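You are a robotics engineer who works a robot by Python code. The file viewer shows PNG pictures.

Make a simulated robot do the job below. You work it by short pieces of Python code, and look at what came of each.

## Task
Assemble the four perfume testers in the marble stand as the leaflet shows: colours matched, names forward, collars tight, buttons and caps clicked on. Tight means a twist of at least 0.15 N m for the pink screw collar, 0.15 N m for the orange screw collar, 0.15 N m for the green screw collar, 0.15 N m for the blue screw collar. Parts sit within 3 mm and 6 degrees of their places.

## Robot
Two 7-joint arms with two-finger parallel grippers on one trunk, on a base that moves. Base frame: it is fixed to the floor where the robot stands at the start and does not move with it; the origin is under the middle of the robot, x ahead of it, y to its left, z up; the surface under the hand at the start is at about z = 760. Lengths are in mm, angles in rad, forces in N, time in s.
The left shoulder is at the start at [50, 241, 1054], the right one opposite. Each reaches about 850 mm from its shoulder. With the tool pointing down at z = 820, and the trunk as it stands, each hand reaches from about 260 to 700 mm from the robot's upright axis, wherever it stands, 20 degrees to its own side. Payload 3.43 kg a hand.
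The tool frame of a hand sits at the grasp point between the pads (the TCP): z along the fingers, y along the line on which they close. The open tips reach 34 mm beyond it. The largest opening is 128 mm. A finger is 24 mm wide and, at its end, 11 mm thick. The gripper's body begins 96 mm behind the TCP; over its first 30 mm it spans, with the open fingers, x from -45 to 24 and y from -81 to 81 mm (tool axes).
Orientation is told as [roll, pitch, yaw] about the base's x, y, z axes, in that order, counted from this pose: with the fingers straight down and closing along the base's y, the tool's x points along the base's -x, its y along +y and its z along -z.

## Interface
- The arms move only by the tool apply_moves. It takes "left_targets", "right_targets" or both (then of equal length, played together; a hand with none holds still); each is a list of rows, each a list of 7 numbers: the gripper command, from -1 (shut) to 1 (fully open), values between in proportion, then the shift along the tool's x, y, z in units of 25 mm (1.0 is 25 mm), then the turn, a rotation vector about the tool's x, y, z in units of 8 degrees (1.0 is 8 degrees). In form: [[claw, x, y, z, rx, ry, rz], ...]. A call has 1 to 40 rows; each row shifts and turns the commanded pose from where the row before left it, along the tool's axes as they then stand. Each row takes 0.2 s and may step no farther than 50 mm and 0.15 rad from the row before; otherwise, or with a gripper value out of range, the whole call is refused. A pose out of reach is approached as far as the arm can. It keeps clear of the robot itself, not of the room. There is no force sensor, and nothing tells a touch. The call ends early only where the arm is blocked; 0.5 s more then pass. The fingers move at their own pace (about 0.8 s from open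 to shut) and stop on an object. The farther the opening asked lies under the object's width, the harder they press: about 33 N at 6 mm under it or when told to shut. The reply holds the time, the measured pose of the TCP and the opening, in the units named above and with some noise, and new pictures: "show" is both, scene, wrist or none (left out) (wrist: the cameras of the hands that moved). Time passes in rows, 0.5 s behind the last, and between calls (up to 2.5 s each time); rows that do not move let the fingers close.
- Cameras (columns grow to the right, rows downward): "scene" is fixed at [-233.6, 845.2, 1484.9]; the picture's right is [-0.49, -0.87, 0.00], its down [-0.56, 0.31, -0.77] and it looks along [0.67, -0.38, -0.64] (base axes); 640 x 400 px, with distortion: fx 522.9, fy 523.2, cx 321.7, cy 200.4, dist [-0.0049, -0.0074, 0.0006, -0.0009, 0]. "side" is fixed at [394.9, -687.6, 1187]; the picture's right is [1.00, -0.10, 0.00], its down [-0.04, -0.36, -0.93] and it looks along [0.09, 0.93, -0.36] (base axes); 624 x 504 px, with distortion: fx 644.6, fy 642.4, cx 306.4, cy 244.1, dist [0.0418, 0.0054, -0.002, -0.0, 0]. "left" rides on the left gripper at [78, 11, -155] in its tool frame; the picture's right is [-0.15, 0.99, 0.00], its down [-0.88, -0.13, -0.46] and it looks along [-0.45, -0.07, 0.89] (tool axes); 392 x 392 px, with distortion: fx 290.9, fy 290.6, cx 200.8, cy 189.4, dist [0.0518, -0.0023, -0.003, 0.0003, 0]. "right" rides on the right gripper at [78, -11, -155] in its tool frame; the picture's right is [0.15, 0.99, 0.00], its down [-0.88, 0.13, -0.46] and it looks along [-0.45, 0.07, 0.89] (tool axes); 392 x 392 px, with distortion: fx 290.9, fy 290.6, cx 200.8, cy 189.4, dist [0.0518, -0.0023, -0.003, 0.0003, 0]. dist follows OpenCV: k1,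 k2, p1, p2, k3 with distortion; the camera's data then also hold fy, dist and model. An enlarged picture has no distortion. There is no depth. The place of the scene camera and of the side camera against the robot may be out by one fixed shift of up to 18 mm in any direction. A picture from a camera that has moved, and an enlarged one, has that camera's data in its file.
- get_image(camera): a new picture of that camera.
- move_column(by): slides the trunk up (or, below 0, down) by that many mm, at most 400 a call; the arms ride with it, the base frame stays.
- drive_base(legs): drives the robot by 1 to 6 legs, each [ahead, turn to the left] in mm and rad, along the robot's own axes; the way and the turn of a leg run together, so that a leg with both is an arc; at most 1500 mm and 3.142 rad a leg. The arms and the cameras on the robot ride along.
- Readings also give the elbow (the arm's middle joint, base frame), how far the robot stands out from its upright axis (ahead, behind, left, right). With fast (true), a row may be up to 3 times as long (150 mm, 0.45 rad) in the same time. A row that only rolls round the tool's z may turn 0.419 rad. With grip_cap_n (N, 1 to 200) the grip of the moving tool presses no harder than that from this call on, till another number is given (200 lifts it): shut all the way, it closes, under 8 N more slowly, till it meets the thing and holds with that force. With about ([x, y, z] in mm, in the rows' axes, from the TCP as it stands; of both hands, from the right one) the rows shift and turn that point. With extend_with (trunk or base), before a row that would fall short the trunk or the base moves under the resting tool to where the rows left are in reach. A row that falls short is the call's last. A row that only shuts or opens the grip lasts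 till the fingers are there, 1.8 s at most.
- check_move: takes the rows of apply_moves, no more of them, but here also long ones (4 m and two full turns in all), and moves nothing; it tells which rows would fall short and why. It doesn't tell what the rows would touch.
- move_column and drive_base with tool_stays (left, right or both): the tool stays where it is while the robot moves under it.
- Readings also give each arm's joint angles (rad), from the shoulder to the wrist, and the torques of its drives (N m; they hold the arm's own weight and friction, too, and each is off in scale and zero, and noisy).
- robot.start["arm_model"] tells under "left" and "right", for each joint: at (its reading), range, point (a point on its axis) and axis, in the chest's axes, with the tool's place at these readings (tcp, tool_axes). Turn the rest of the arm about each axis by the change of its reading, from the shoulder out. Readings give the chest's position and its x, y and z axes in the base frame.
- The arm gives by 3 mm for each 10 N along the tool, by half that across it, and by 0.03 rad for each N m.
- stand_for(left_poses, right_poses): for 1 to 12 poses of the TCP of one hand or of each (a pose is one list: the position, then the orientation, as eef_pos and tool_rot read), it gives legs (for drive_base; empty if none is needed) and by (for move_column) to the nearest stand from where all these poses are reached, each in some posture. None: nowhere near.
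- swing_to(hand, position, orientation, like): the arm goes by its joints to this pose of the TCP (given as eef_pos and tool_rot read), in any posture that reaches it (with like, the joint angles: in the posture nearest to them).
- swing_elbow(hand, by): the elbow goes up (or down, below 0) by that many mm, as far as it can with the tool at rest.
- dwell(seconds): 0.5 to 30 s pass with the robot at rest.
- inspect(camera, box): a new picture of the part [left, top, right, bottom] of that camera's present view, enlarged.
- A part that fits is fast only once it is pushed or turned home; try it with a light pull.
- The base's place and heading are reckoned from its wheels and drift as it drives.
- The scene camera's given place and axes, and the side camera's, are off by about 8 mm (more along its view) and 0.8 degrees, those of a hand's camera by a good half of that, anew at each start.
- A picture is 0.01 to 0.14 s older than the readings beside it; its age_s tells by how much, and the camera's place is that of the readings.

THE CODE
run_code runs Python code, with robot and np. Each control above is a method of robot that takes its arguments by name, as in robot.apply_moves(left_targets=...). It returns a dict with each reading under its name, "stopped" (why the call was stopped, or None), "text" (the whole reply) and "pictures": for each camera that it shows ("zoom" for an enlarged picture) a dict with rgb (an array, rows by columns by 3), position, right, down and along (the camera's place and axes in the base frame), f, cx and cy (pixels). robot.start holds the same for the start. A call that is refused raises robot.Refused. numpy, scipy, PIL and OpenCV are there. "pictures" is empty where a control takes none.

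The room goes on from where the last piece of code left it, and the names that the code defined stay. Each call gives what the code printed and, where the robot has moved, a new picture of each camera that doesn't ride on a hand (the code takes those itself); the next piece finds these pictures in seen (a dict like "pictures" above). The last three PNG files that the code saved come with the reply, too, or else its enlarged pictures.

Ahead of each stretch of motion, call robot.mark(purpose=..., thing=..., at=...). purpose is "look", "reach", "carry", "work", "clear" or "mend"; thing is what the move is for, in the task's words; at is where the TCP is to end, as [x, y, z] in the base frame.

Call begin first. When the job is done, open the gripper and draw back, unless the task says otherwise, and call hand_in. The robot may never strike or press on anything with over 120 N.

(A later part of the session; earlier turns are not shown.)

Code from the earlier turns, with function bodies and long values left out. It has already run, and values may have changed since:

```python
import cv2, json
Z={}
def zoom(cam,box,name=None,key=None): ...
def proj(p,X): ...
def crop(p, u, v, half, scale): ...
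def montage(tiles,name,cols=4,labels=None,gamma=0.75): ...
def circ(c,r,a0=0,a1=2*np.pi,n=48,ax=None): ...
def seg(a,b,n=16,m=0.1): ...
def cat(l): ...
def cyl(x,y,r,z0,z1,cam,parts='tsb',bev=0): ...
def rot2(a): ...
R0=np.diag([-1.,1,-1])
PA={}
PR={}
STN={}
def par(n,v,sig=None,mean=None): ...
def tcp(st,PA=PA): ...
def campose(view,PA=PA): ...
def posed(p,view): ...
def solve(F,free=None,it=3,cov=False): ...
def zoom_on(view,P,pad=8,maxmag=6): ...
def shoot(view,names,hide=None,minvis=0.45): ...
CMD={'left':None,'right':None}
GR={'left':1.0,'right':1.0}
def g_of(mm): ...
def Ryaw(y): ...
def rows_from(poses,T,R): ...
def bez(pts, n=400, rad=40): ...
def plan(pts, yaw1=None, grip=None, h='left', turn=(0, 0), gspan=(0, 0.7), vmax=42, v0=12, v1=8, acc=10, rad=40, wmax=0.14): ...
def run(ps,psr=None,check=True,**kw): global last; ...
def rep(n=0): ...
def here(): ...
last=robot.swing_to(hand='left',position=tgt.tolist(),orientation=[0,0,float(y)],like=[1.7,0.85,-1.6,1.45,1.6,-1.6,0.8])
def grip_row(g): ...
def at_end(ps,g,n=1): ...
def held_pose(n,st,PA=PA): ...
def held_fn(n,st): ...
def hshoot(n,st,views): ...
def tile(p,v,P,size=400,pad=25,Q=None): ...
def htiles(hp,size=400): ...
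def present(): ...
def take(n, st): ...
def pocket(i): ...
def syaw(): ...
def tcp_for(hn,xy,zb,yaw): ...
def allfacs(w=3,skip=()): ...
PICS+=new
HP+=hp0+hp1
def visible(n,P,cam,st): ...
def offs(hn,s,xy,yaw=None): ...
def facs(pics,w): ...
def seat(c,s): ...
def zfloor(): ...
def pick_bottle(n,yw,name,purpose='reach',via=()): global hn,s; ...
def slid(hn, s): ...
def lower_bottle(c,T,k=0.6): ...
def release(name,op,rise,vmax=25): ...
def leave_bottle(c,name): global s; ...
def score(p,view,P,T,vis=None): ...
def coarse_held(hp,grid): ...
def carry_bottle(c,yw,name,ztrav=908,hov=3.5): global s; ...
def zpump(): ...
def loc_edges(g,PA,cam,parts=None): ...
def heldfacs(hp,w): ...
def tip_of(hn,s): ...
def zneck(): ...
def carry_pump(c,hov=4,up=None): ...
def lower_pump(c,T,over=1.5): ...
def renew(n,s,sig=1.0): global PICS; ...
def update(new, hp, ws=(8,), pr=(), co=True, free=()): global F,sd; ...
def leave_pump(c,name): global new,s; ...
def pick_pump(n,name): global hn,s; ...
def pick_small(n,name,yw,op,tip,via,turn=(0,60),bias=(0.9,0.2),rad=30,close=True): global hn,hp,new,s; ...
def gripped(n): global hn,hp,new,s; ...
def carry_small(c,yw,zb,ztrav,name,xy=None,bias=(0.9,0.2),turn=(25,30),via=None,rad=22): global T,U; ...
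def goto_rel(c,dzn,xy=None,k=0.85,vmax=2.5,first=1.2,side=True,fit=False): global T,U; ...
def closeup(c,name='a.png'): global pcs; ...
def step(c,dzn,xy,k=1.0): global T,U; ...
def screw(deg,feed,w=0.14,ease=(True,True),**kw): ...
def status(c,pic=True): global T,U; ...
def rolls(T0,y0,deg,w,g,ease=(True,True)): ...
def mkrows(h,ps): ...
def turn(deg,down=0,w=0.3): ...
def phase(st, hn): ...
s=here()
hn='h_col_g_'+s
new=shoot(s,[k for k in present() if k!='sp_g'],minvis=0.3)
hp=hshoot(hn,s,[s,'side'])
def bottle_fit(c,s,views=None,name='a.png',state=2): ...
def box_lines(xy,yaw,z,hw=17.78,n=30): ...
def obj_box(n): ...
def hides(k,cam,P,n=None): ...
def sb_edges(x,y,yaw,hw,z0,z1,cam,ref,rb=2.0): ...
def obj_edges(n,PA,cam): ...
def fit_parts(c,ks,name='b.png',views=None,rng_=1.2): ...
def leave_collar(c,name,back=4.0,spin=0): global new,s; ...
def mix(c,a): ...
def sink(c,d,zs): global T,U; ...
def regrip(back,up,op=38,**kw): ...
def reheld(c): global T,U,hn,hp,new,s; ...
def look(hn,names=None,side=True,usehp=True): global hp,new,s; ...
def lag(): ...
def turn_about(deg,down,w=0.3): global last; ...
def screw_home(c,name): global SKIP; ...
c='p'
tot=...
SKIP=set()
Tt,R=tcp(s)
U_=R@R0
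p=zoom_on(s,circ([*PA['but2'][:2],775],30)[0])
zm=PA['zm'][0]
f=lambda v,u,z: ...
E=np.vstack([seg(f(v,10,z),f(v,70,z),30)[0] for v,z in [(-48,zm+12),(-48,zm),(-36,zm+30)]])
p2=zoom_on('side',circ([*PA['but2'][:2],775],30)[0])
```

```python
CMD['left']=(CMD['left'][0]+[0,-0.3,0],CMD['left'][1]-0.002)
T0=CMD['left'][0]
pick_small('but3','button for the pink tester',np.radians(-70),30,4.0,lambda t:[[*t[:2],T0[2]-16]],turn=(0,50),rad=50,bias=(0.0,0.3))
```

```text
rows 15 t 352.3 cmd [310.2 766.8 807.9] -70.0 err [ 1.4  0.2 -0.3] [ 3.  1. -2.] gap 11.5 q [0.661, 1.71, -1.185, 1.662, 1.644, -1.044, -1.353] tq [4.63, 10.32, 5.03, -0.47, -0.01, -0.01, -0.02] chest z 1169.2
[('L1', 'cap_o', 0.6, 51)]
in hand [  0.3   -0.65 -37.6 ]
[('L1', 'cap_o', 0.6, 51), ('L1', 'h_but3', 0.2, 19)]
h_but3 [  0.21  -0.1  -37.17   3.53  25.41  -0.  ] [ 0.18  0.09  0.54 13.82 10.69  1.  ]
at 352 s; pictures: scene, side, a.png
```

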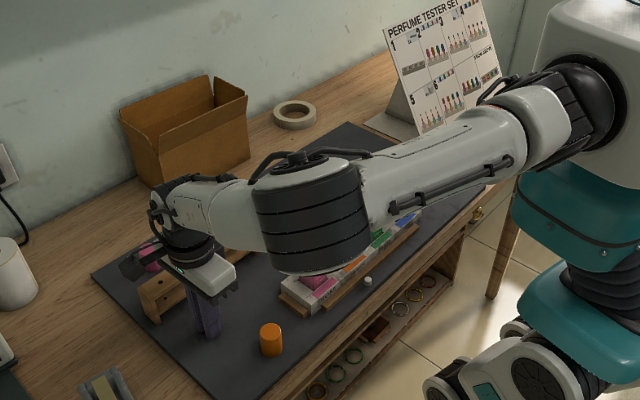

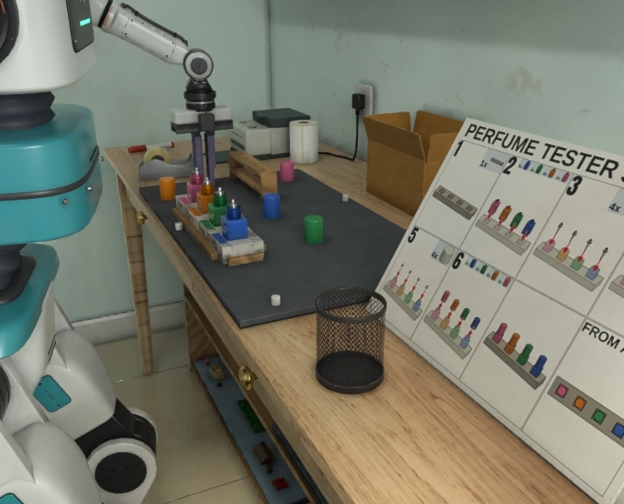

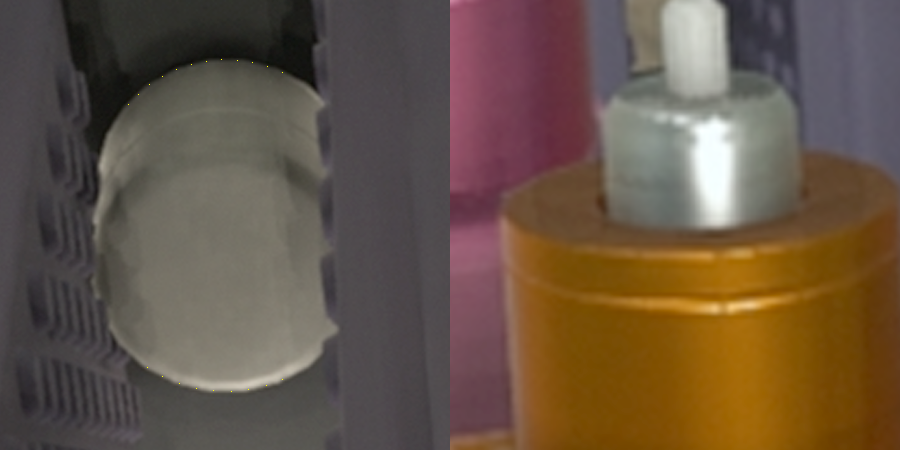

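```python
def rcyl(x,y,r,z0,z1,cam,b,parts='fsb',b0=None):
    cam=np.array(cam); b0=b if b0 is None else b0; d=np.hypot(cam[0]-x,cam[1]-y); a=np.arctan2(cam[1]-y,cam[0]-x); h=np.arccos(min(0.99,r/d)); l=[]
    def ring(z,bb,a0,a1,up):
        P,T=circ([x,y,z],r-bb,a0,a1,24); w=np.cross(T,P-cam); w/=np.linalg.norm(w,axis=1)[:,None]; out=(P-[x,y,z])/(r-bb)+[0,0,up]; w*=np.sign((w*out).sum(1))[:,None]; return P+bb*w,T
    if 'f' in parts: l.append(ring(z1-b,b,a+h,a+2*np.pi-h,1))
    if 'b' in parts: l.append(ring(z0+b0,b0,a-h,a+h,-1))
    if 's' in parts: l.append(cyl(x,y,r,z0,z1,cam,'s'))
    return cat(l)
par('but',[*PA['but'][:2],0.9,0.9],[.3,.5,.5,.5]); par('cap',[*PA['cap'][:2],1.5,1.0],[.3,.5,.7,.7])
_oe4=obj_edges; _le4=loc_edges
def obj_edges(n,PA,cam):
    if n[:3] in('but','cap'):
        d=PA[n[:3]]; x=PA[n]; zm=PA['zm'][0]; return rcyl(x[0],x[1],d[0],zm,zm+d[1],cam,d[2],b0=d[3])
    return _oe4(n,PA,cam)
def loc_edges(g,PA,cam,parts=None):
    if g in('but','cap'): d=PA[g]; return rcyl(0,0,d[0],0,d[1],cam,d[2],parts or 'fsb',d[3])
    return _le4(g,PA,cam,parts)
sel=[p for p in PICS if p[2][:3] in('but','cap')]
keep=[]; cnt={}
for p in sel[::-1]:
    k=(p[2],p[1] if p[1] in('side','scene') else 'h',None if p[1] in('side','scene') else int(np.degrees(STN[p[1]].get('cmd',(0,0))[1])//40),None if p[1] in('side','scene') else tuple((STN[p[1]]['T']//60).tolist())); cnt[k]=cnt.get(k,0)+1
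    if cnt[k]==1: keep.append(p)
print(len(sel),len(keep))
fr={'but','cap'}|{p[2] for p in keep}
for n in fr-{'but','cap'}: PR[n]=(PA[n].copy(),np.array([1.,1.]))
for w in (4,3): Fk=facs(keep,w); sd=solve(Fk,free=fr,cov=True)
for n in sorted(fr): print(n,PA[n],sd[n])
print(np.mean([f['rms'] for f in Fk]))
PR[hn]=(np.array([0.3,0,-37.6,0,0,0]),np.array([1,.15,.5,8,10,1])); PA[hn][3:]=0; HP[:]=[p for p in HP if p[2]!=hn or p[1]!='side']
update(new,hp[:1],pr=[hn]); montage(htiles(hp[:1],450),'a.png',1)
```

```text
229 116
but [ 6.51 12.34  0.69  1.11] [0.01 0.11 0.16 0.04]
but1 [427.08 150.93] [0.03 0.03]
but2 [267.72 488.98] [0.01 0.01]
but3 [310.17 767.13] [0.02 0.02]
but4 [608.93 623.24] [0.03 0.03]
cap [16.53 44.38  1.64  1.17] [0.01 0.12 0.18 0.04]
cap_b [446.48 543.46] [0.01 0.01]
cap_g [511.98 393.08] [0.02 0.01]
cap_o [231.49 693.94] [0.02 0.03]
cap_p [499.85 806.14] [0.04 0.04]
0.40270188565151327
[('L1', 'cap_o', 0.4, 51), ('L1', 'h_but3', 0.2, 19)]
h_but3 [  0.34  -0.09 -37.19   1.42   8.35  -0.  ] [0.15 0.08 0.42 7.42 7.87 1.  ]
at 352 s; pictures: a.png
```

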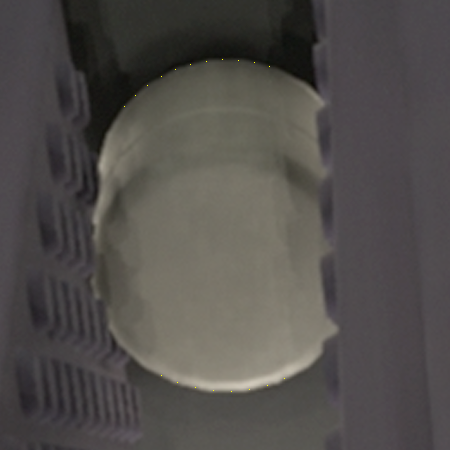

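```python
import inspect
print(present())
for k in PA:
    if any(k.startswith(p) for p in ['but','cap','sp_','sc_','sb_','h_but','zm','zf','dim','b_','c_']) : print(k,np.round(PA[k],2))
print([k for k in PA if not k.startswith('L')])
print(robot.start['text'][:3000] if 'text' in robot.start else robot.start.keys())
from PIL import Image
a=robot.get_image(camera='scene')['pictures']['scene']['rgb']; b=robot.get_image(camera='side')['pictures']['side']['rgb']; c=robot.get_image(camera='left')['pictures']['left']['rgb']
im=Image.new('RGB',(640+624+392,504)); im.paste(Image.fromarray(a),(0,0)); im.paste(Image.fromarray(b),(640,0)); im.paste(Image.fromarray(c),(1264,0)); im.save('a.png')
```

```text
['but1', 'but2', 'but4', 'cap_b', 'cap_g', 'cap_o', 'cap_p', 'stand', 'sb_p', 'sb_o', 'sb_b', 'sb_g', 'sp_b', 'sp_g', 'sp_o', 'sp_p', 'sc_g', 'sc_b', 'sc_o', 'sc_p']
zm [770.56]
cap [16.53 44.38  1.64  1.17]
but [ 6.51 12.34  0.69  1.11]
but1 [427.08 150.93]
but2 [267.72 488.98]
but3 [310.17 767.13]
but4 [608.93 623.24]
cap_b [446.48 543.46]
cap_g [511.98 393.08]
cap_o [231.49 693.94]
cap_p [499.85 806.14]
zf [778.7]
sb_p [302.27 580.     6.22]
sb_o [324.76 505.64   6.14]
sb_b [372.7  358.14   6.2 ]
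sb_g [349.45 432.8    6.5 ]
sb_b@L30 [372.75 357.63   6.03]
sp_b [372.58 357.26   0.1 ]
sb_g@L34 [349.58 431.8    6.05]
sp_g [349.69 432.56   0.05]
sb_o@L38 [325.   505.52   6.11]
sp_o [325.04 505.57  -0.02]
sb_p@L42 [301.92 581.     6.17]
sp_p [302.91 580.04  -0.11]
sb_g@L68 [349.45 431.76   5.7 ]
sp_g@L69 [350.17 432.25   0.03]
sb_g@L69 [349.61 432.7    5.77]
sc_g [349.33 432.44 -12.72]
sp_b@L87 [373.69 357.26   0.06]
sb_b@L87 [372.72 357.61   5.92]
sc_b [372.59 357.79 -12.59]
sp_o@L102 [325.52 505.61  -0.05]
sb_o@L102 [324.98 505.49   5.98]
sc_o [324.86 505.9  -12.8 ]
sp_p@L119 [301.99 580.28   0.03]
sb_p@L119 [301.87 580.89   5.91]
sc_p [302.21 580.24 -12.69]
h_but3 [  0.34  -0.09 -37.19   1.42   8.35  -0.  ]
['scene', 'side', 'm_left', 'm_right', 'drift', 'zm', 'cap', 'col', 'but', 'bot', 'std', 'pum', 'fin', 'stand', 'bot_b', 'bot_g', 'bot_o', 'bot_p', 'but1', 'but2', 'but3', 'but4', 'cap_b', 'cap_g', 'cap_o', 'cap_p', 'col_b', 'col_g', 'col_o', 'col_p', 'pum1', 'pum2', 'pum3', 'pum4', 'R0', 'R1', 'h_bot_o', 'bot_o2', 'h_bot_p', 'zf', 'sb_p', 'h_bot_o2', 'sb_o', 'h_bot_b', 'sb_b', 'h_bot_g', 'sb_g', 'h_pum4', 'tub', 'sb_b@L30', 'sp_b', 'h_pum3', 'sb_g@L34', 'sp_g', 'h_pum2', 'sb_o@L38', 'sp_o', 'h_pum1', 'sb_p@L42', 'sp_p', 'h_col_g', 'h_col_g_L54', 'h_col_g_L58', 'h_col_g_L62', 'h_col_g_L67', 'sb_g@L68', 'sp_g@L69', 'sb_g@L69', 'sc_g', 'h_col_b', 'h_col_b_L77', 'h_col_b_L79', 'h_col_b_L81', 'sp_b@L87', 'sb_b@L87', 'sc_b', 'h_col_o', 'h_col_o_L95', 'h_col_o_L97', 'h_col_o_L99', 'sp_o@L102', 'sb_o@L102', 'sc_o', 'h_col_p', 'h_col_p_L112', 'h_col_p_L114', 'h_col_p_L116', 'sp_p@L119', 'sb_p@L119', 'sc_p', 'h_but3']
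time: 0.0
left_eef_pos: [343.4, 377.0, 1114.2]
left_tool_rot: [0.0, 0.0, -0.001]
left_finger_gap: 128.0
left_joint angles: [-0.002, 2.307, 0.419, 1.672, 2.372, -1.803, 0.363]
left_joint torques: [6.24, 7.3, 3.95, -3.71, 0.02, -0.03, -0.02]
left_elbow: [70.8, 464.1, 1269.3]
right_eef_pos: [371.7, 35.1, 1107.5]
right_tool_rot: [0.003, 0.002, -0.001]
right_finger_gap: 128.2
right_joint angles: [2.194, 0.054, -1.408, 1.283, -1.0, 1.895, -1.763]
right_joint torques: [10.81, 1.83, 5.03, -1.98, 0.05, -0.06, -0.07]
right_elbow: [298.4, -235.5, 1238.5]
trunk travel left (down, up): [-225.0, 176.0]
robot x, y, heading: [4.1, -0.7, 0.002]
stands out: [416.0, 280.0, 537.0, 301.0]
chest position: [-0.4, 0.1, 1052.9]
chest axes: [[1.0, 0.0, 0.0], [0.0, 1.0, 0.0], [0.0, 0.0, 1.0]]
at 352 s; pictures: a.png
```

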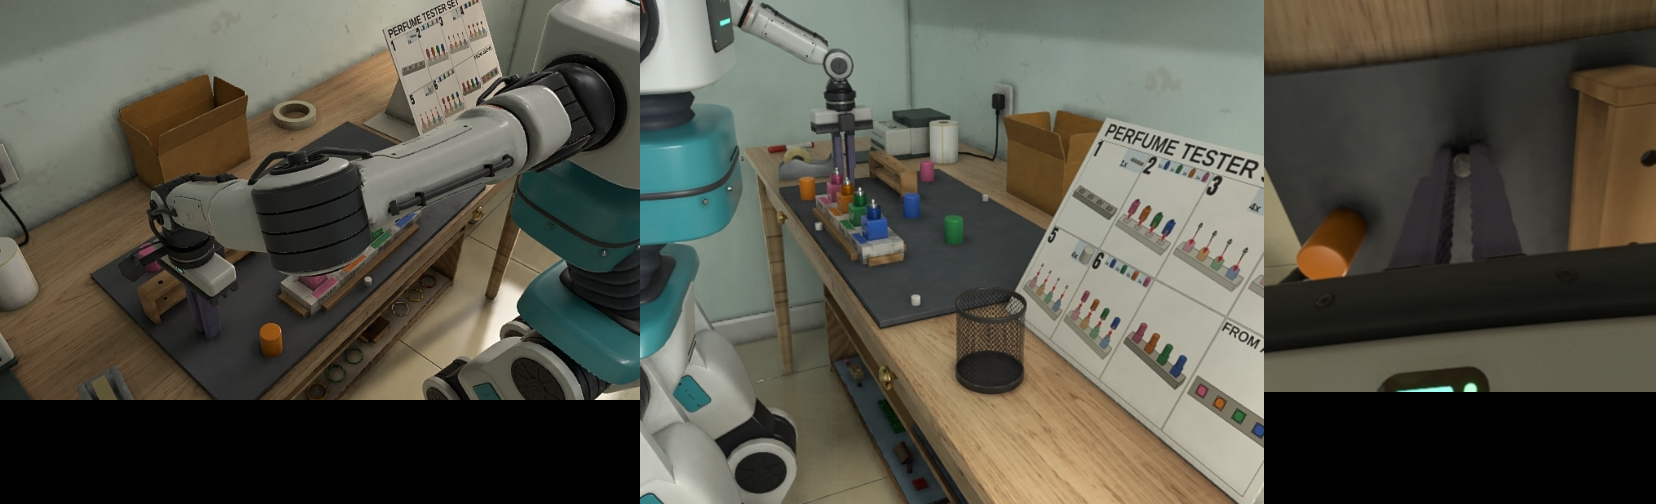

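```python
z1=zoom('side',[375,220,479,330])['rgb']; z2=zoom('side',[440,255,580,385])['rgb']
tl=[cv2.resize(z1,(624,600)),cv2.resize(z2,(624,600))]
montage(tl,'a.png',2,gamma=0.9)
tl=[]
for n in ['but1','but2','but4']:
    for v in ['side','scene']:
        P=obj_edges(n,PA,campose(v)[0])[0]; p=zoom_on(v,P)
        if p is not None:
            q=posed(p,v); m=proj(q,P).mean(0); tl.append(crop(q,m[0],m[1],60,2.5)['rgb'][:300,:300])
P=held_fn(hn,s)(PA,campose(s)[0])[0]; p=zoom_on(s,P); q=posed(p,s); m=proj(q,P).mean(0); tl.append(crop(q,m[0],m[1],100,1.5)['rgb'][:300,:300])
print([t.shape for t in tl]); montage(tl,'b.png',4,gamma=0.8)
```

```text
[(300, 300, 3), (300, 300, 3), (300, 300, 3), (300, 300, 3), (300, 300, 3), (300, 300, 3), (300, 300, 3)]
at 352 s; pictures: a.png, b.png
```

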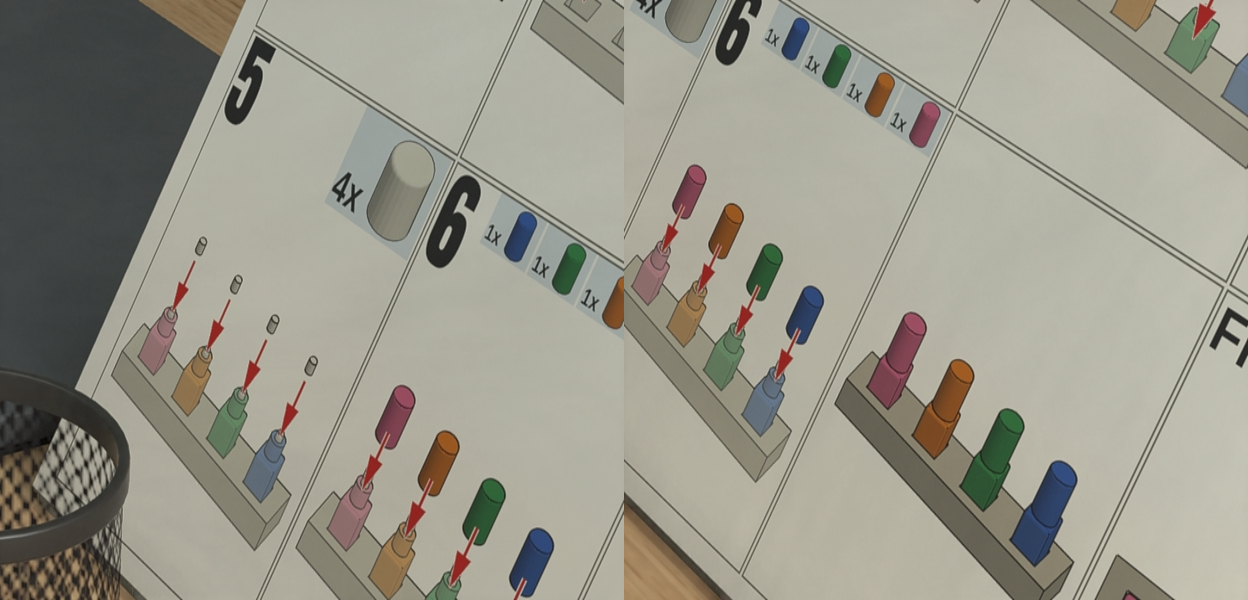

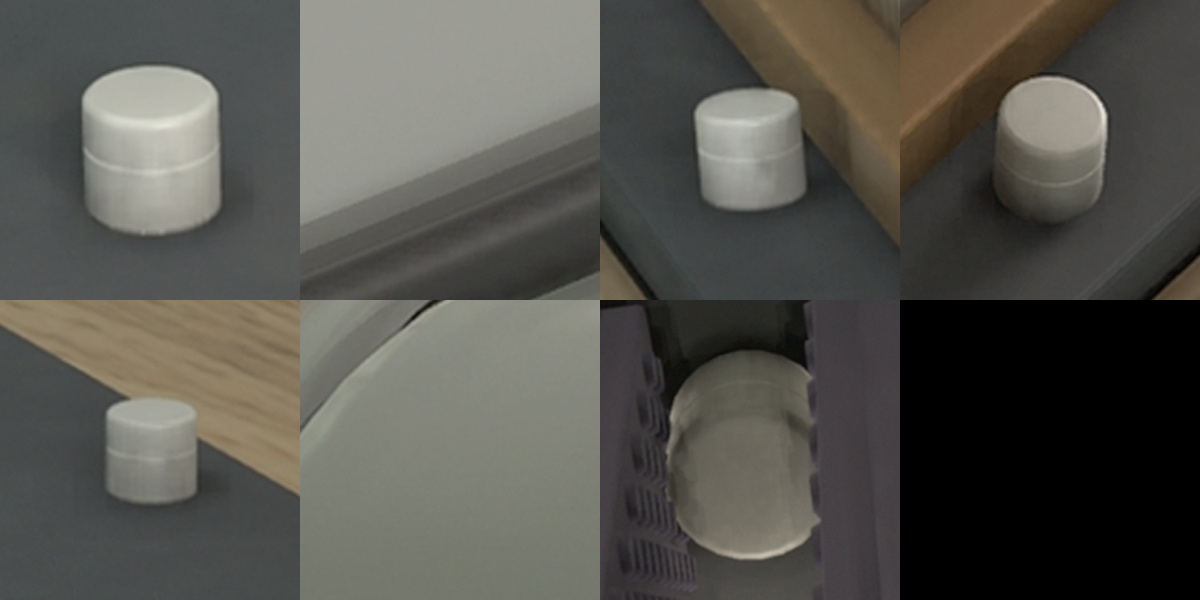

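```python
c='p'
carry_small(c,np.radians(-88),zneck()+21.5,882,'button (pink tester)',xy=PA['sp_p'][:2].copy(),bias=(0.6,0.1),turn=(15,25),rad=25)
closeup(c,'b.png')
```

```text
rows 15 t 355.6 cmd [302.4 580.3 906.2] -88.0 err [ 0.4 -0.4  1.4] [-3. -6.  1.] gap 11.5 q [0.798, 1.768, -0.99, 2.332, 1.552, -1.346, -1.011] tq [3.73, 6.55, 4.68, -0.13, -0.06, -0.06, 0.0] chest z 1173.4
[('L1', 'cap_b', 0.4, 71), ('L1', 'stand', 0.9, 36), ('L1', 'sb_p', 1.0, 16), ('L1', 'sc_p', 0.5, 18), ('L1', 'h_but3', 0.3, 18), ('si', 'h_but3', 0.8, 26)]
bottom [302.77 579.97 870.66] offset (v,u) [-0.16 -0.02] tilt mrad [4.9 5.1] yaw err deg None tcp-cmd [0.61 0.14 1.35]
[  0.25  -0.08 -36.87  -0.48   0.46  -0.  ] above neck 22.575940358393268
at 356 s; pictures: scene, side, a.png, b.png
```

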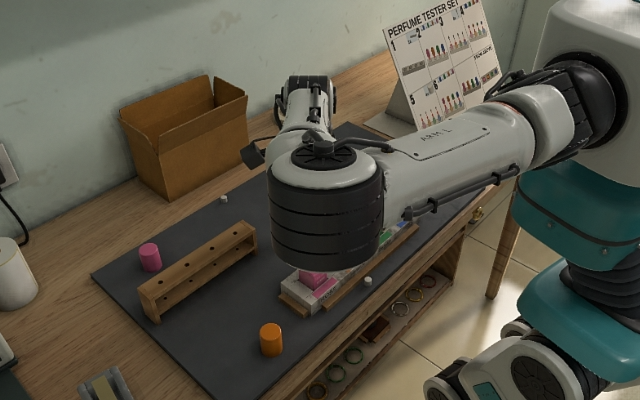

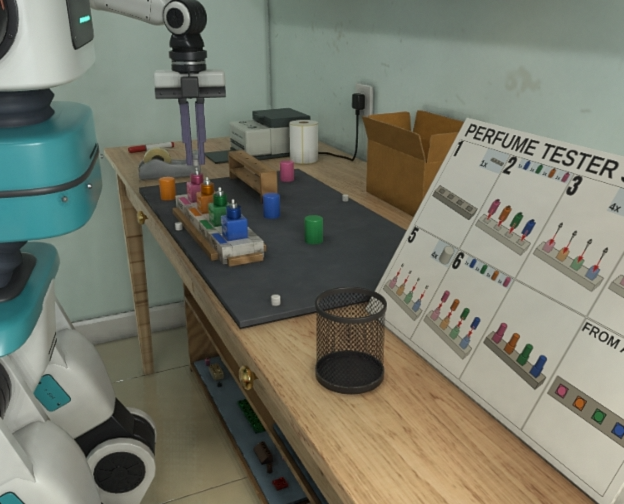

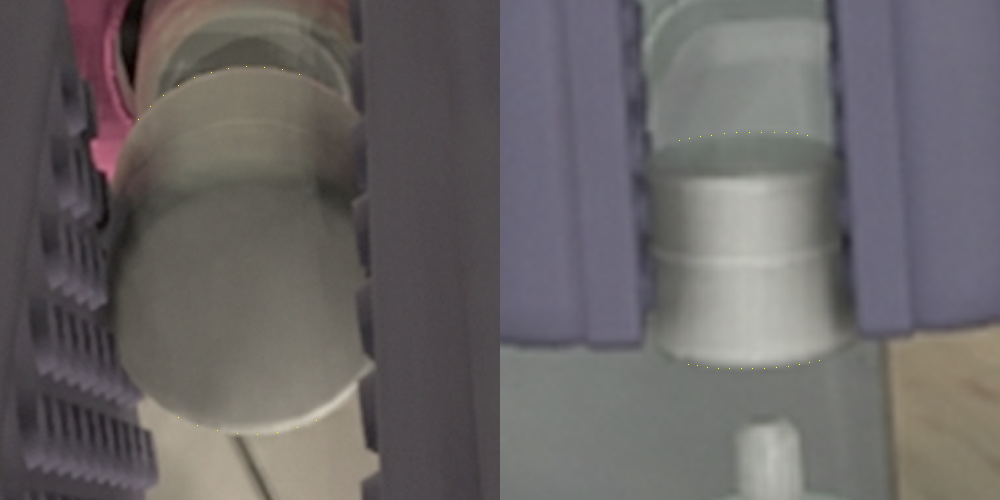

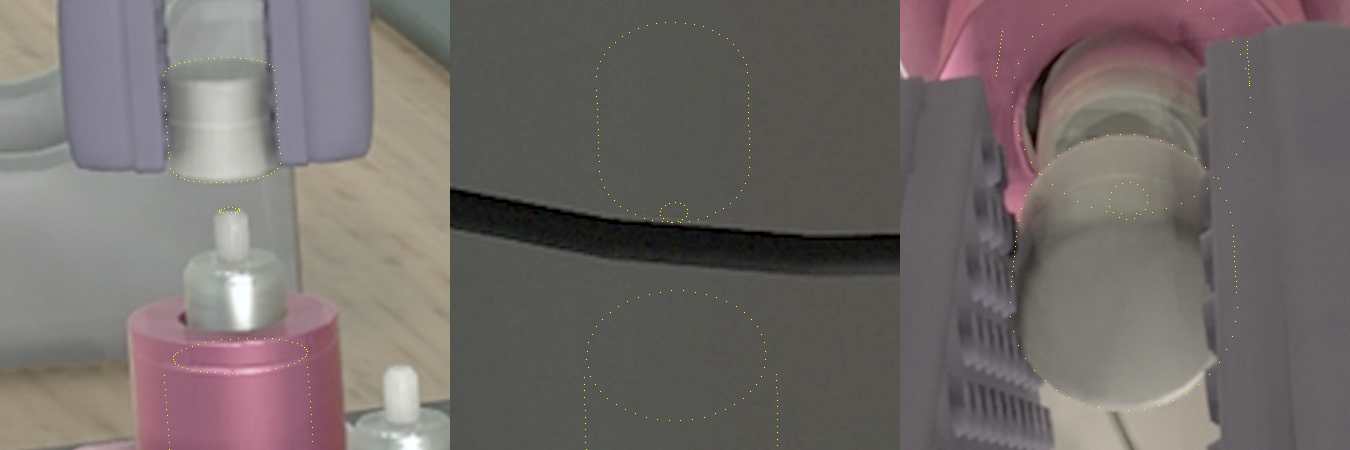

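```python
print(PA['pum'],PA['col'],PA['fin'])
def ortho(p,v,c,half=12,res=0.04,zr=(-12,12)):
    # resample the picture on the upright plane through c that faces the camera
    q=posed(p,v); cam=campose(v)[0]; d=np.r_[(c-cam)[:2],0]; d/=np.linalg.norm(d); e=np.array([d[1],-d[0],0])
    a=np.arange(-half,half,res); z=np.arange(zr[1],zr[0],-res); A,Z=np.meshgrid(a,z)
    P=c+A[...,None]*e+Z[...,None]*np.array([0,0,1.]); uv=proj(q,P.reshape(-1,3)).reshape(*A.shape,2).astype(np.float32)
    return cv2.remap(p['rgb'],uv[...,0],uv[...,1],cv2.INTER_CUBIC),e
def ortho_grid(im,half=12,res=0.04,zr=(-12,12),xs=(-6.5,-2,0,2,6.5)):
    im=im.copy()
    for x in xs: im[::4,int(round((x+half)/res))]=(255,255,0)
    for z in range(int(np.ceil(zr[0])),int(zr[1])):
        r=int(round((zr[1]-z)/res))
        if r<im.shape[0]:
            im[r,:12 if z%5 else 30]=(0,255,255)
            if z%5==0: cv2.putText(im,str(z),(32,r+4),cv2.FONT_HERSHEY_SIMPLEX,0.45,(0,255,255),1)
    return im
c0=np.r_[PA['sp_p'][:2],zneck()]
im,e=ortho(pcs[1],'side',c0,zr=(0,38)); Image.fromarray(ortho_grid(im,zr=(0,38))).save('a.png'); print(e)
```

```text
[66.56  7.89  1.5   5.99 11.98  1.99 17.81] [12.21 17.51  6.42] [11.72 34.    0.84]
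[1.   0.06 0.  ]
at 356 s; pictures: a.png
```

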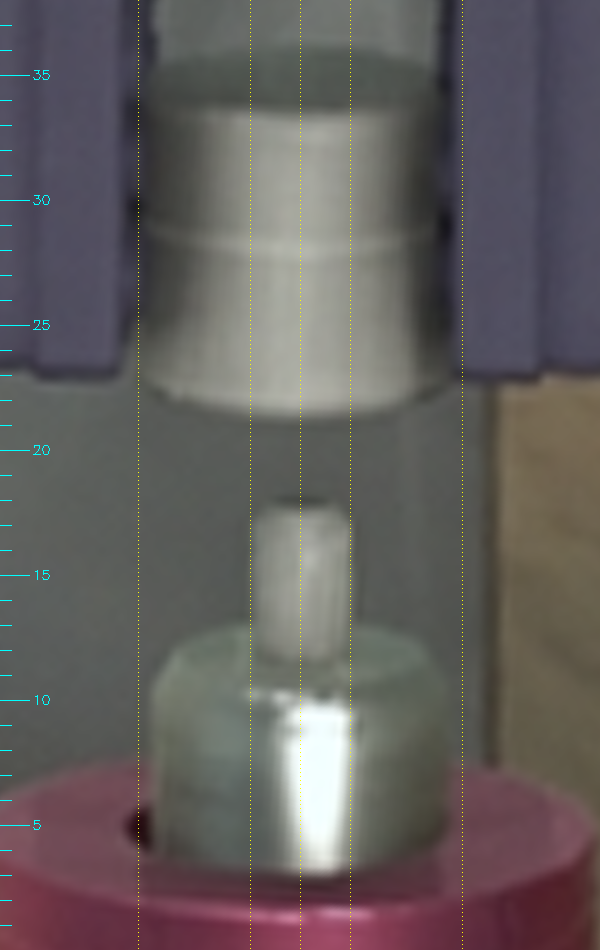

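```python
def sidecheck(c,name='a.png',zr=(0,38),half=12,res=0.05,extra=True):
    c0=np.r_[PA['sp_'+c][:2],zneck()]; Q=np.array([c0+[half,0,zr[0]],c0+[-half,0,zr[1]]]); tl=[]
    for v in ('side','scene'):
        p=zoom_on(v,Q); im,e=ortho(p,v,c0,half=half,res=res,zr=zr); tl.append(ortho_grid(im,half=half,res=res,zr=zr))
    h,w=tl[0].shape[:2]
    if extra:
        P=held_fn(hn,s)(PA,campose(s)[0])[0]; p=zoom_on(s,np.vstack([P,c0])); t=tile(p,s,P,w,Q=np.vstack([P,c0]),pad=15); tl.append(np.vstack([t,np.zeros((h-t.shape[0],w,3),np.uint8)]) if h>=t.shape[0] else t[:h])
    montage(tl,name,3,gamma=0.7)
robot.mark(purpose='carry',thing='button (pink tester)',at=(CMD['left'][0]+[0.3,0,-7.3]).tolist())
sink(c,[0.28,-0.05],[1.5,3.5,5.5,7.3]); print('lag',lag()); sidecheck(c)
```

```text
rows 4 t 356.7 cmd [302.7 580.3 898.9] -88.0 err [-0.6  0.7  0.1] [2. 3. 1.] gap 11.5 q [0.782, 1.759, -1.004, 2.332, 1.518, -1.325, -0.998] tq [3.45, 7.11, 4.32, 0.5, -0.15, 0.03, 0.01] chest z 1173.4
[('L1', 'cap_b', 0.5, 72), ('L1', 'stand', 0.5, 41)]
bottom [302.87 580.82 862.51] offset (v,u) [0.81 0.59] tilt mrad [-1.9 -3.4] yaw err deg None tcp-cmd [0.17 0.63 0.51]
above neck 14.43
lag -0.29189784739269276
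at 357 s; pictures: scene, side, a.png
```

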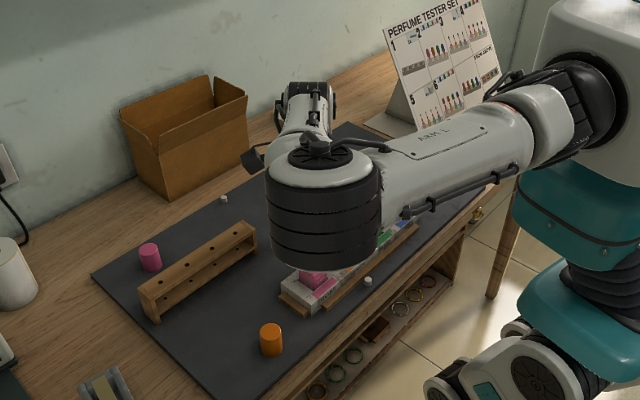

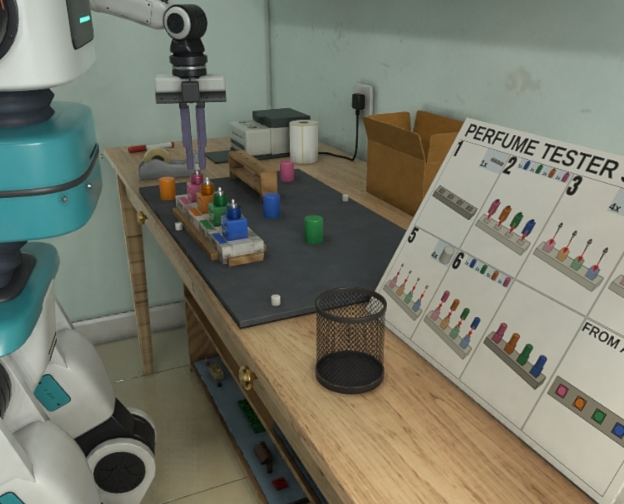

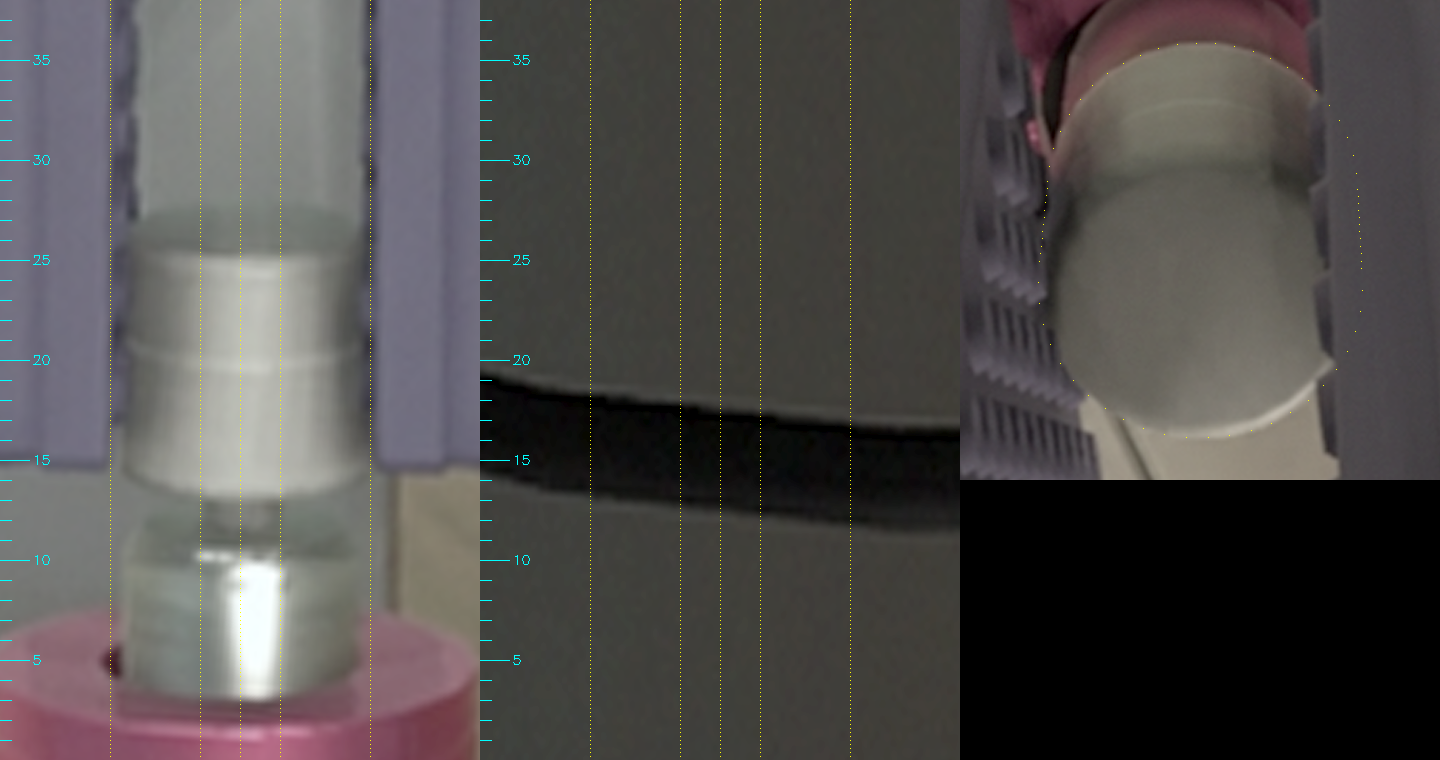

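```python
robot.mark(purpose='work',thing='button (pink tester): press home',at=(CMD['left'][0]+[0,0,-5.5]).tolist())
sink(c,[-0.15,-0.4],[1.8,3.6,5.5]); print('lag',lag()); slid(hn,s); sidecheck(c)
```

```text
rows 3 t 357.4 cmd [302.7 579.9 893.4] -88.0 err [1.  1.7 4.5] [2. 5. 1.] gap 11.5 q [0.775, 1.758, -1.011, 2.332, 1.51, -1.316, -0.997] tq [1.85, 5.42, 3.12, 0.14, -0.35, 0.2, 0.01] chest z 1172.9
[('L1', 'cap_b', 0.4, 72), ('L1', 'stand', 0.6, 39)]
bottom [302.75 580.36 860.11] offset (v,u) [0.56 0.19] tilt mrad [-2.2 -4.4] yaw err deg None tcp-cmd [0.06 0.56 3.61]
above neck 12.03
lag 2.812839092778586
slid [-0.03 -0.56 -0.86] 0.7335329885000949 14
at 357 s; pictures: scene, side, a.png
```

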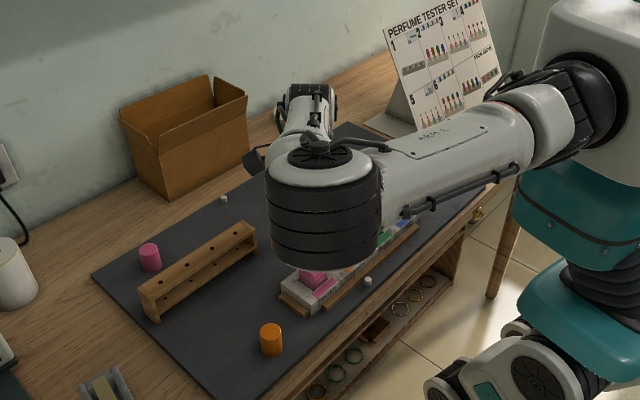

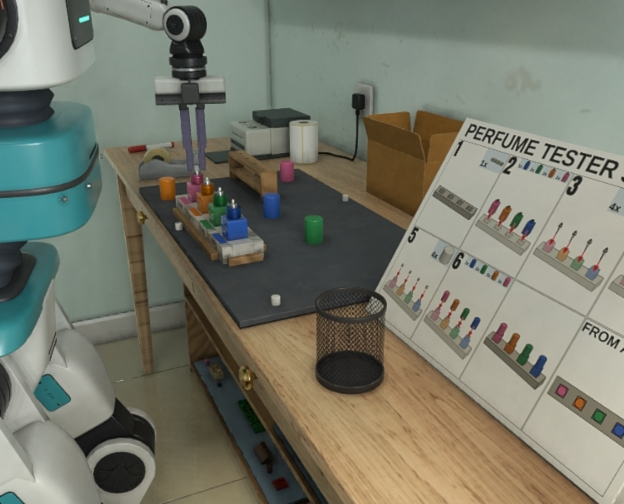

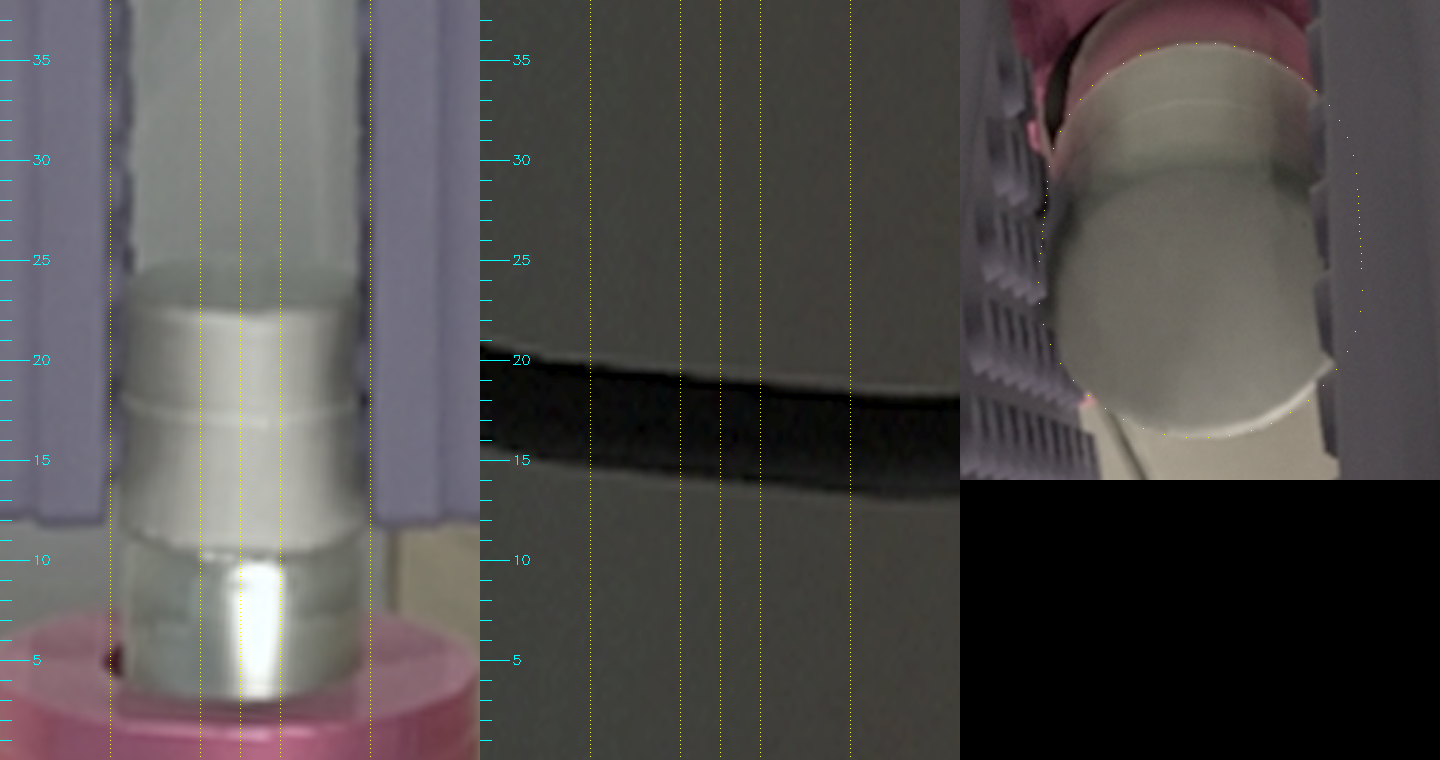

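```python
T0,y=CMD['left']
robot.mark(purpose='work',thing='button (pink tester): press home, light pull',at=(T0+[0,0,5.5]).tolist())
run([(T0+[0,0,z],y,-1) for z in (-2.5,-2.5,0.5,3.5,5.8)])
look(hn,usehp=False); T,U=offs(hn,s,PA['sp_p'][:2]); print('above neck',T[2]-zneck(),'lag',lag()); sidecheck(c)
```

```text
rows 5 t 358.7 cmd [302.7 579.9 899.2] -88.0 err [0.7 1.3 1.3] [0. 5. 1.] gap 11.5 q [0.778, 1.756, -1.0, 2.334, 1.517, -1.328, -0.995] tq [4.73, 6.39, 5.03, -0.09, -0.07, -0.05, 0.01] chest z 1173.0
[('L1', 'cap_b', 0.5, 72), ('L1', 'stand', 0.8, 48)]
bottom [303.19 579.96 862.9 ] offset (v,u) [ 0.24 -0.16] tilt mrad [ 0. -4.] yaw err deg None tcp-cmd [0.59 0.19 0.6 ]
above neck 14.82114449948449 lag -0.20101595180556164
at 359 s; pictures: scene, side, a.png
```

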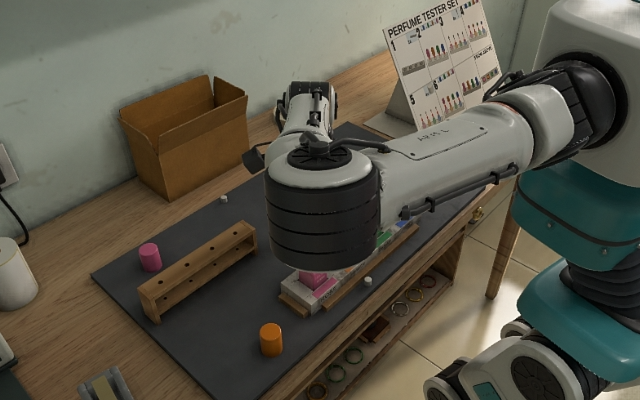

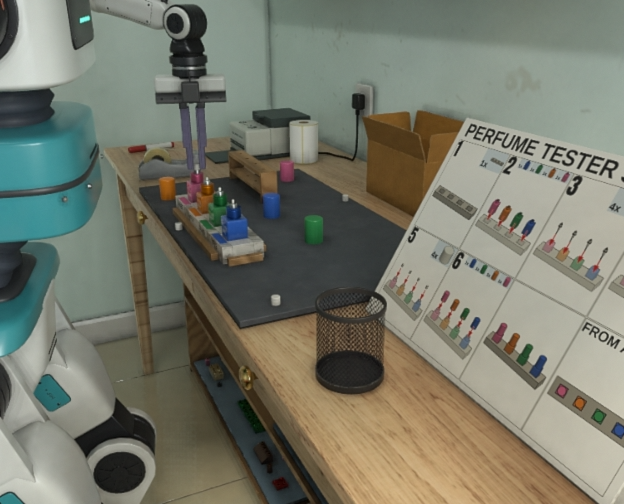

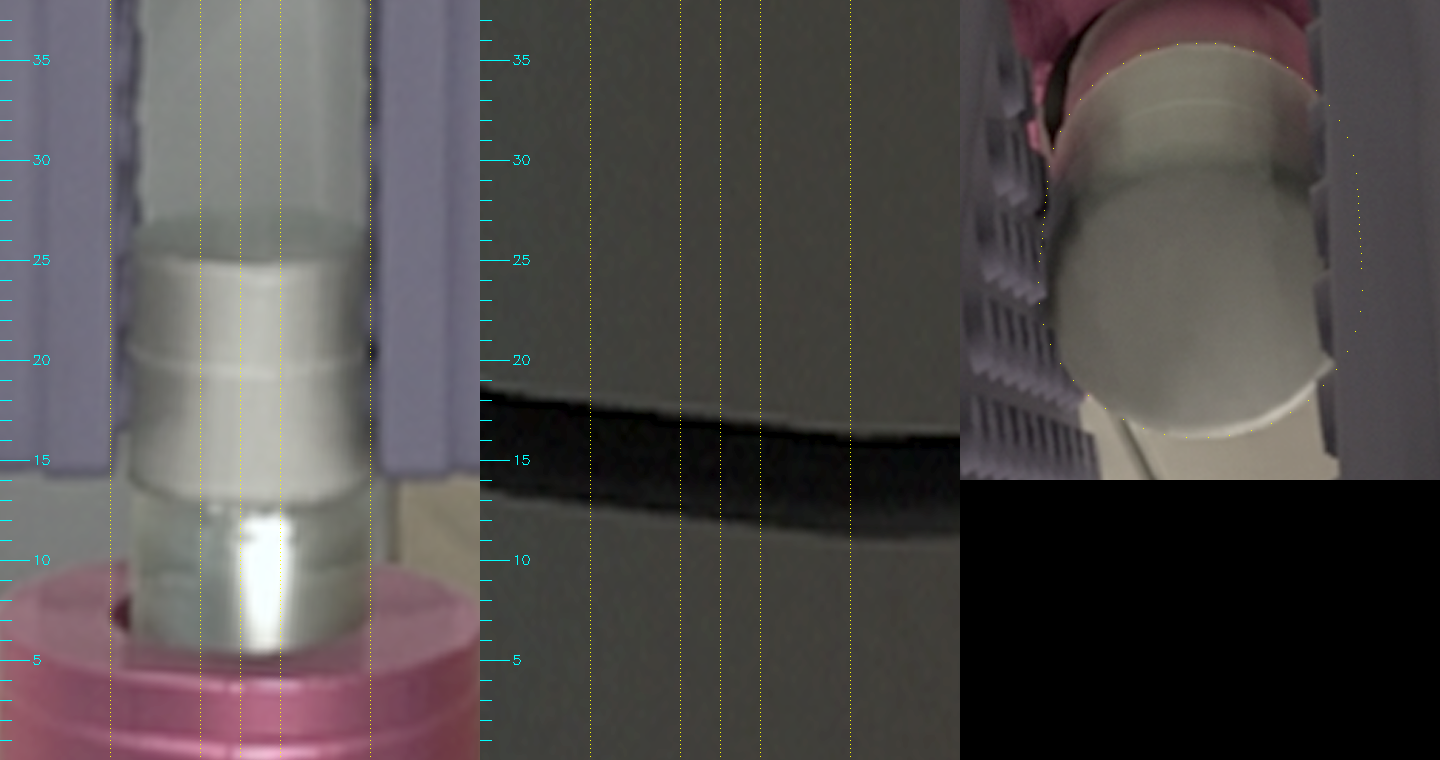

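```python
def setdown_release(name,dz,op,rise,dxy=(0,0)):
    T0,y=CMD['left']; robot.mark(purpose='clear',thing=name,at=(T0+[0,0,rise-dz]).tolist())
    T1=T0+[*dxy,-dz]; g=g_of(op); ps=[(T0+[*dxy,-dz*0.6],y,-1),(T1,y,-1),(T1,y,-1),(T1,y,g)]
    CMD['left']=(T1,y); GR['left']=g; ps+=plan([T1+[0,0,rise]],vmax=25,v0=10,v1=16,acc=8); CMD['left']=(T0,y)
    run(ps)
setdown_release('button (pink tester)',3.2,30,24,dxy=(-0.3,0.2))
SKIP|={'sp_p'}
s=here(); new=shoot(s,[k for k in present() if k not in SKIP],minvis=0.3); update(new,[])
hn_=hn; sidecheck('p',extra=False,zr=(-20,30),half=20,res=0.08)
b=rot2(syaw())@np.array([4.0,0])+[0.6,0.1]
tgt=np.r_[PA['but2'][:2]-b,PA['zm'][0]+3+34-0.7]
ps=plan([[*tgt[:2],CMD['left'][0][2]],tgt],syaw(),g_of(30),turn=(0,55),gspan=(0,0.5),rad=50,v0=16,v1=4)
print(len(ps),robot.check_move(left_targets=mkrows('left',ps))['text'])
for p,y,g in ps: print(p.round(1),round(np.degrees(y)),(rot2(-syaw())@(p[:2]-PA['stand'][:2])).round(1))
print(PA['std'],PA['stand'])
```

```text
rows 7 t 361.0 cmd [302.4 580.1 920. ] -88.0 err [ 0.5 -0.2  2.2] [2. 5. 1.] gap 29.8 q [0.81, 1.78, -0.949, 2.344, 1.581, -1.379, -1.011] tq [3.8, 5.85, 4.45, -0.31, -0.04, -0.04, 0.01] chest z 1173.1
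[('L1', 'but2', 0.4, 33), ('L1', 'cap_b', 0.6, 72), ('L1', 'stand', 0.8, 40), ('L1', 'sb_p', 0.7, 33), ('L1', 'sb_o', 1.2, 27), ('L1', 'sc_o', 1.0, 27), ('L1', 'sc_p', 1.0, 65)]
18 left hand would fall short: row 6, 7, 8, 9, 10, 12 (row 6: joint 4 at its end (1 is at the shoulder); short by 4.0 mm and 0.035 rad; another posture of the arm reaches the last pose; with extend_with the robot looks for a place from which the rows are in reach)
[297.5 568.7 920. ] -81 [ -7.2 107. ]
[293. 558. 920.] -74 [-14.8  98.1]
[289.1 548.6 920. ] -66 [-21.4  90.4]
[285.4 540.  920. ] -58 [-27.5  83.3]
[282.  531.9 919.9] -51 [-33.3  76.6]
[278.6 524.  919.3] -43 [-38.8  70.1]
[275.4 516.3 917.7] -36 [-44.2  63.8]
[272.3 509.  914.9] -28 [-49.4  57.8]
[269.5 502.3 910.4] -20 [-54.2  52.2]
[267.1 496.6 904.2] -13 [-58.2  47.5]
[265.2 492.2 896.3] -5 [-61.3  43.8]
[264.  489.3 886.7] 3 [-63.4  41.5]
[263.4 487.8 875.4] 10 [-64.4  40.3]
[263.3 487.7 861. ] 18 [-64.5  40.1]
[263.3 487.7 840.2] 18 [-64.5  40.1]
[263.3 487.7 822.7] 18 [-64.5  40.1]
[263.3 487.7 811.6] 18 [-64.5  40.1]
[263.3 487.7 806.9] 18 [-64.5  40.1]
[ 30.23 159.98  35.91  77.93  18.97] [336.95 469.02  30.87]
at 361 s; pictures: scene, side, a.png
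```

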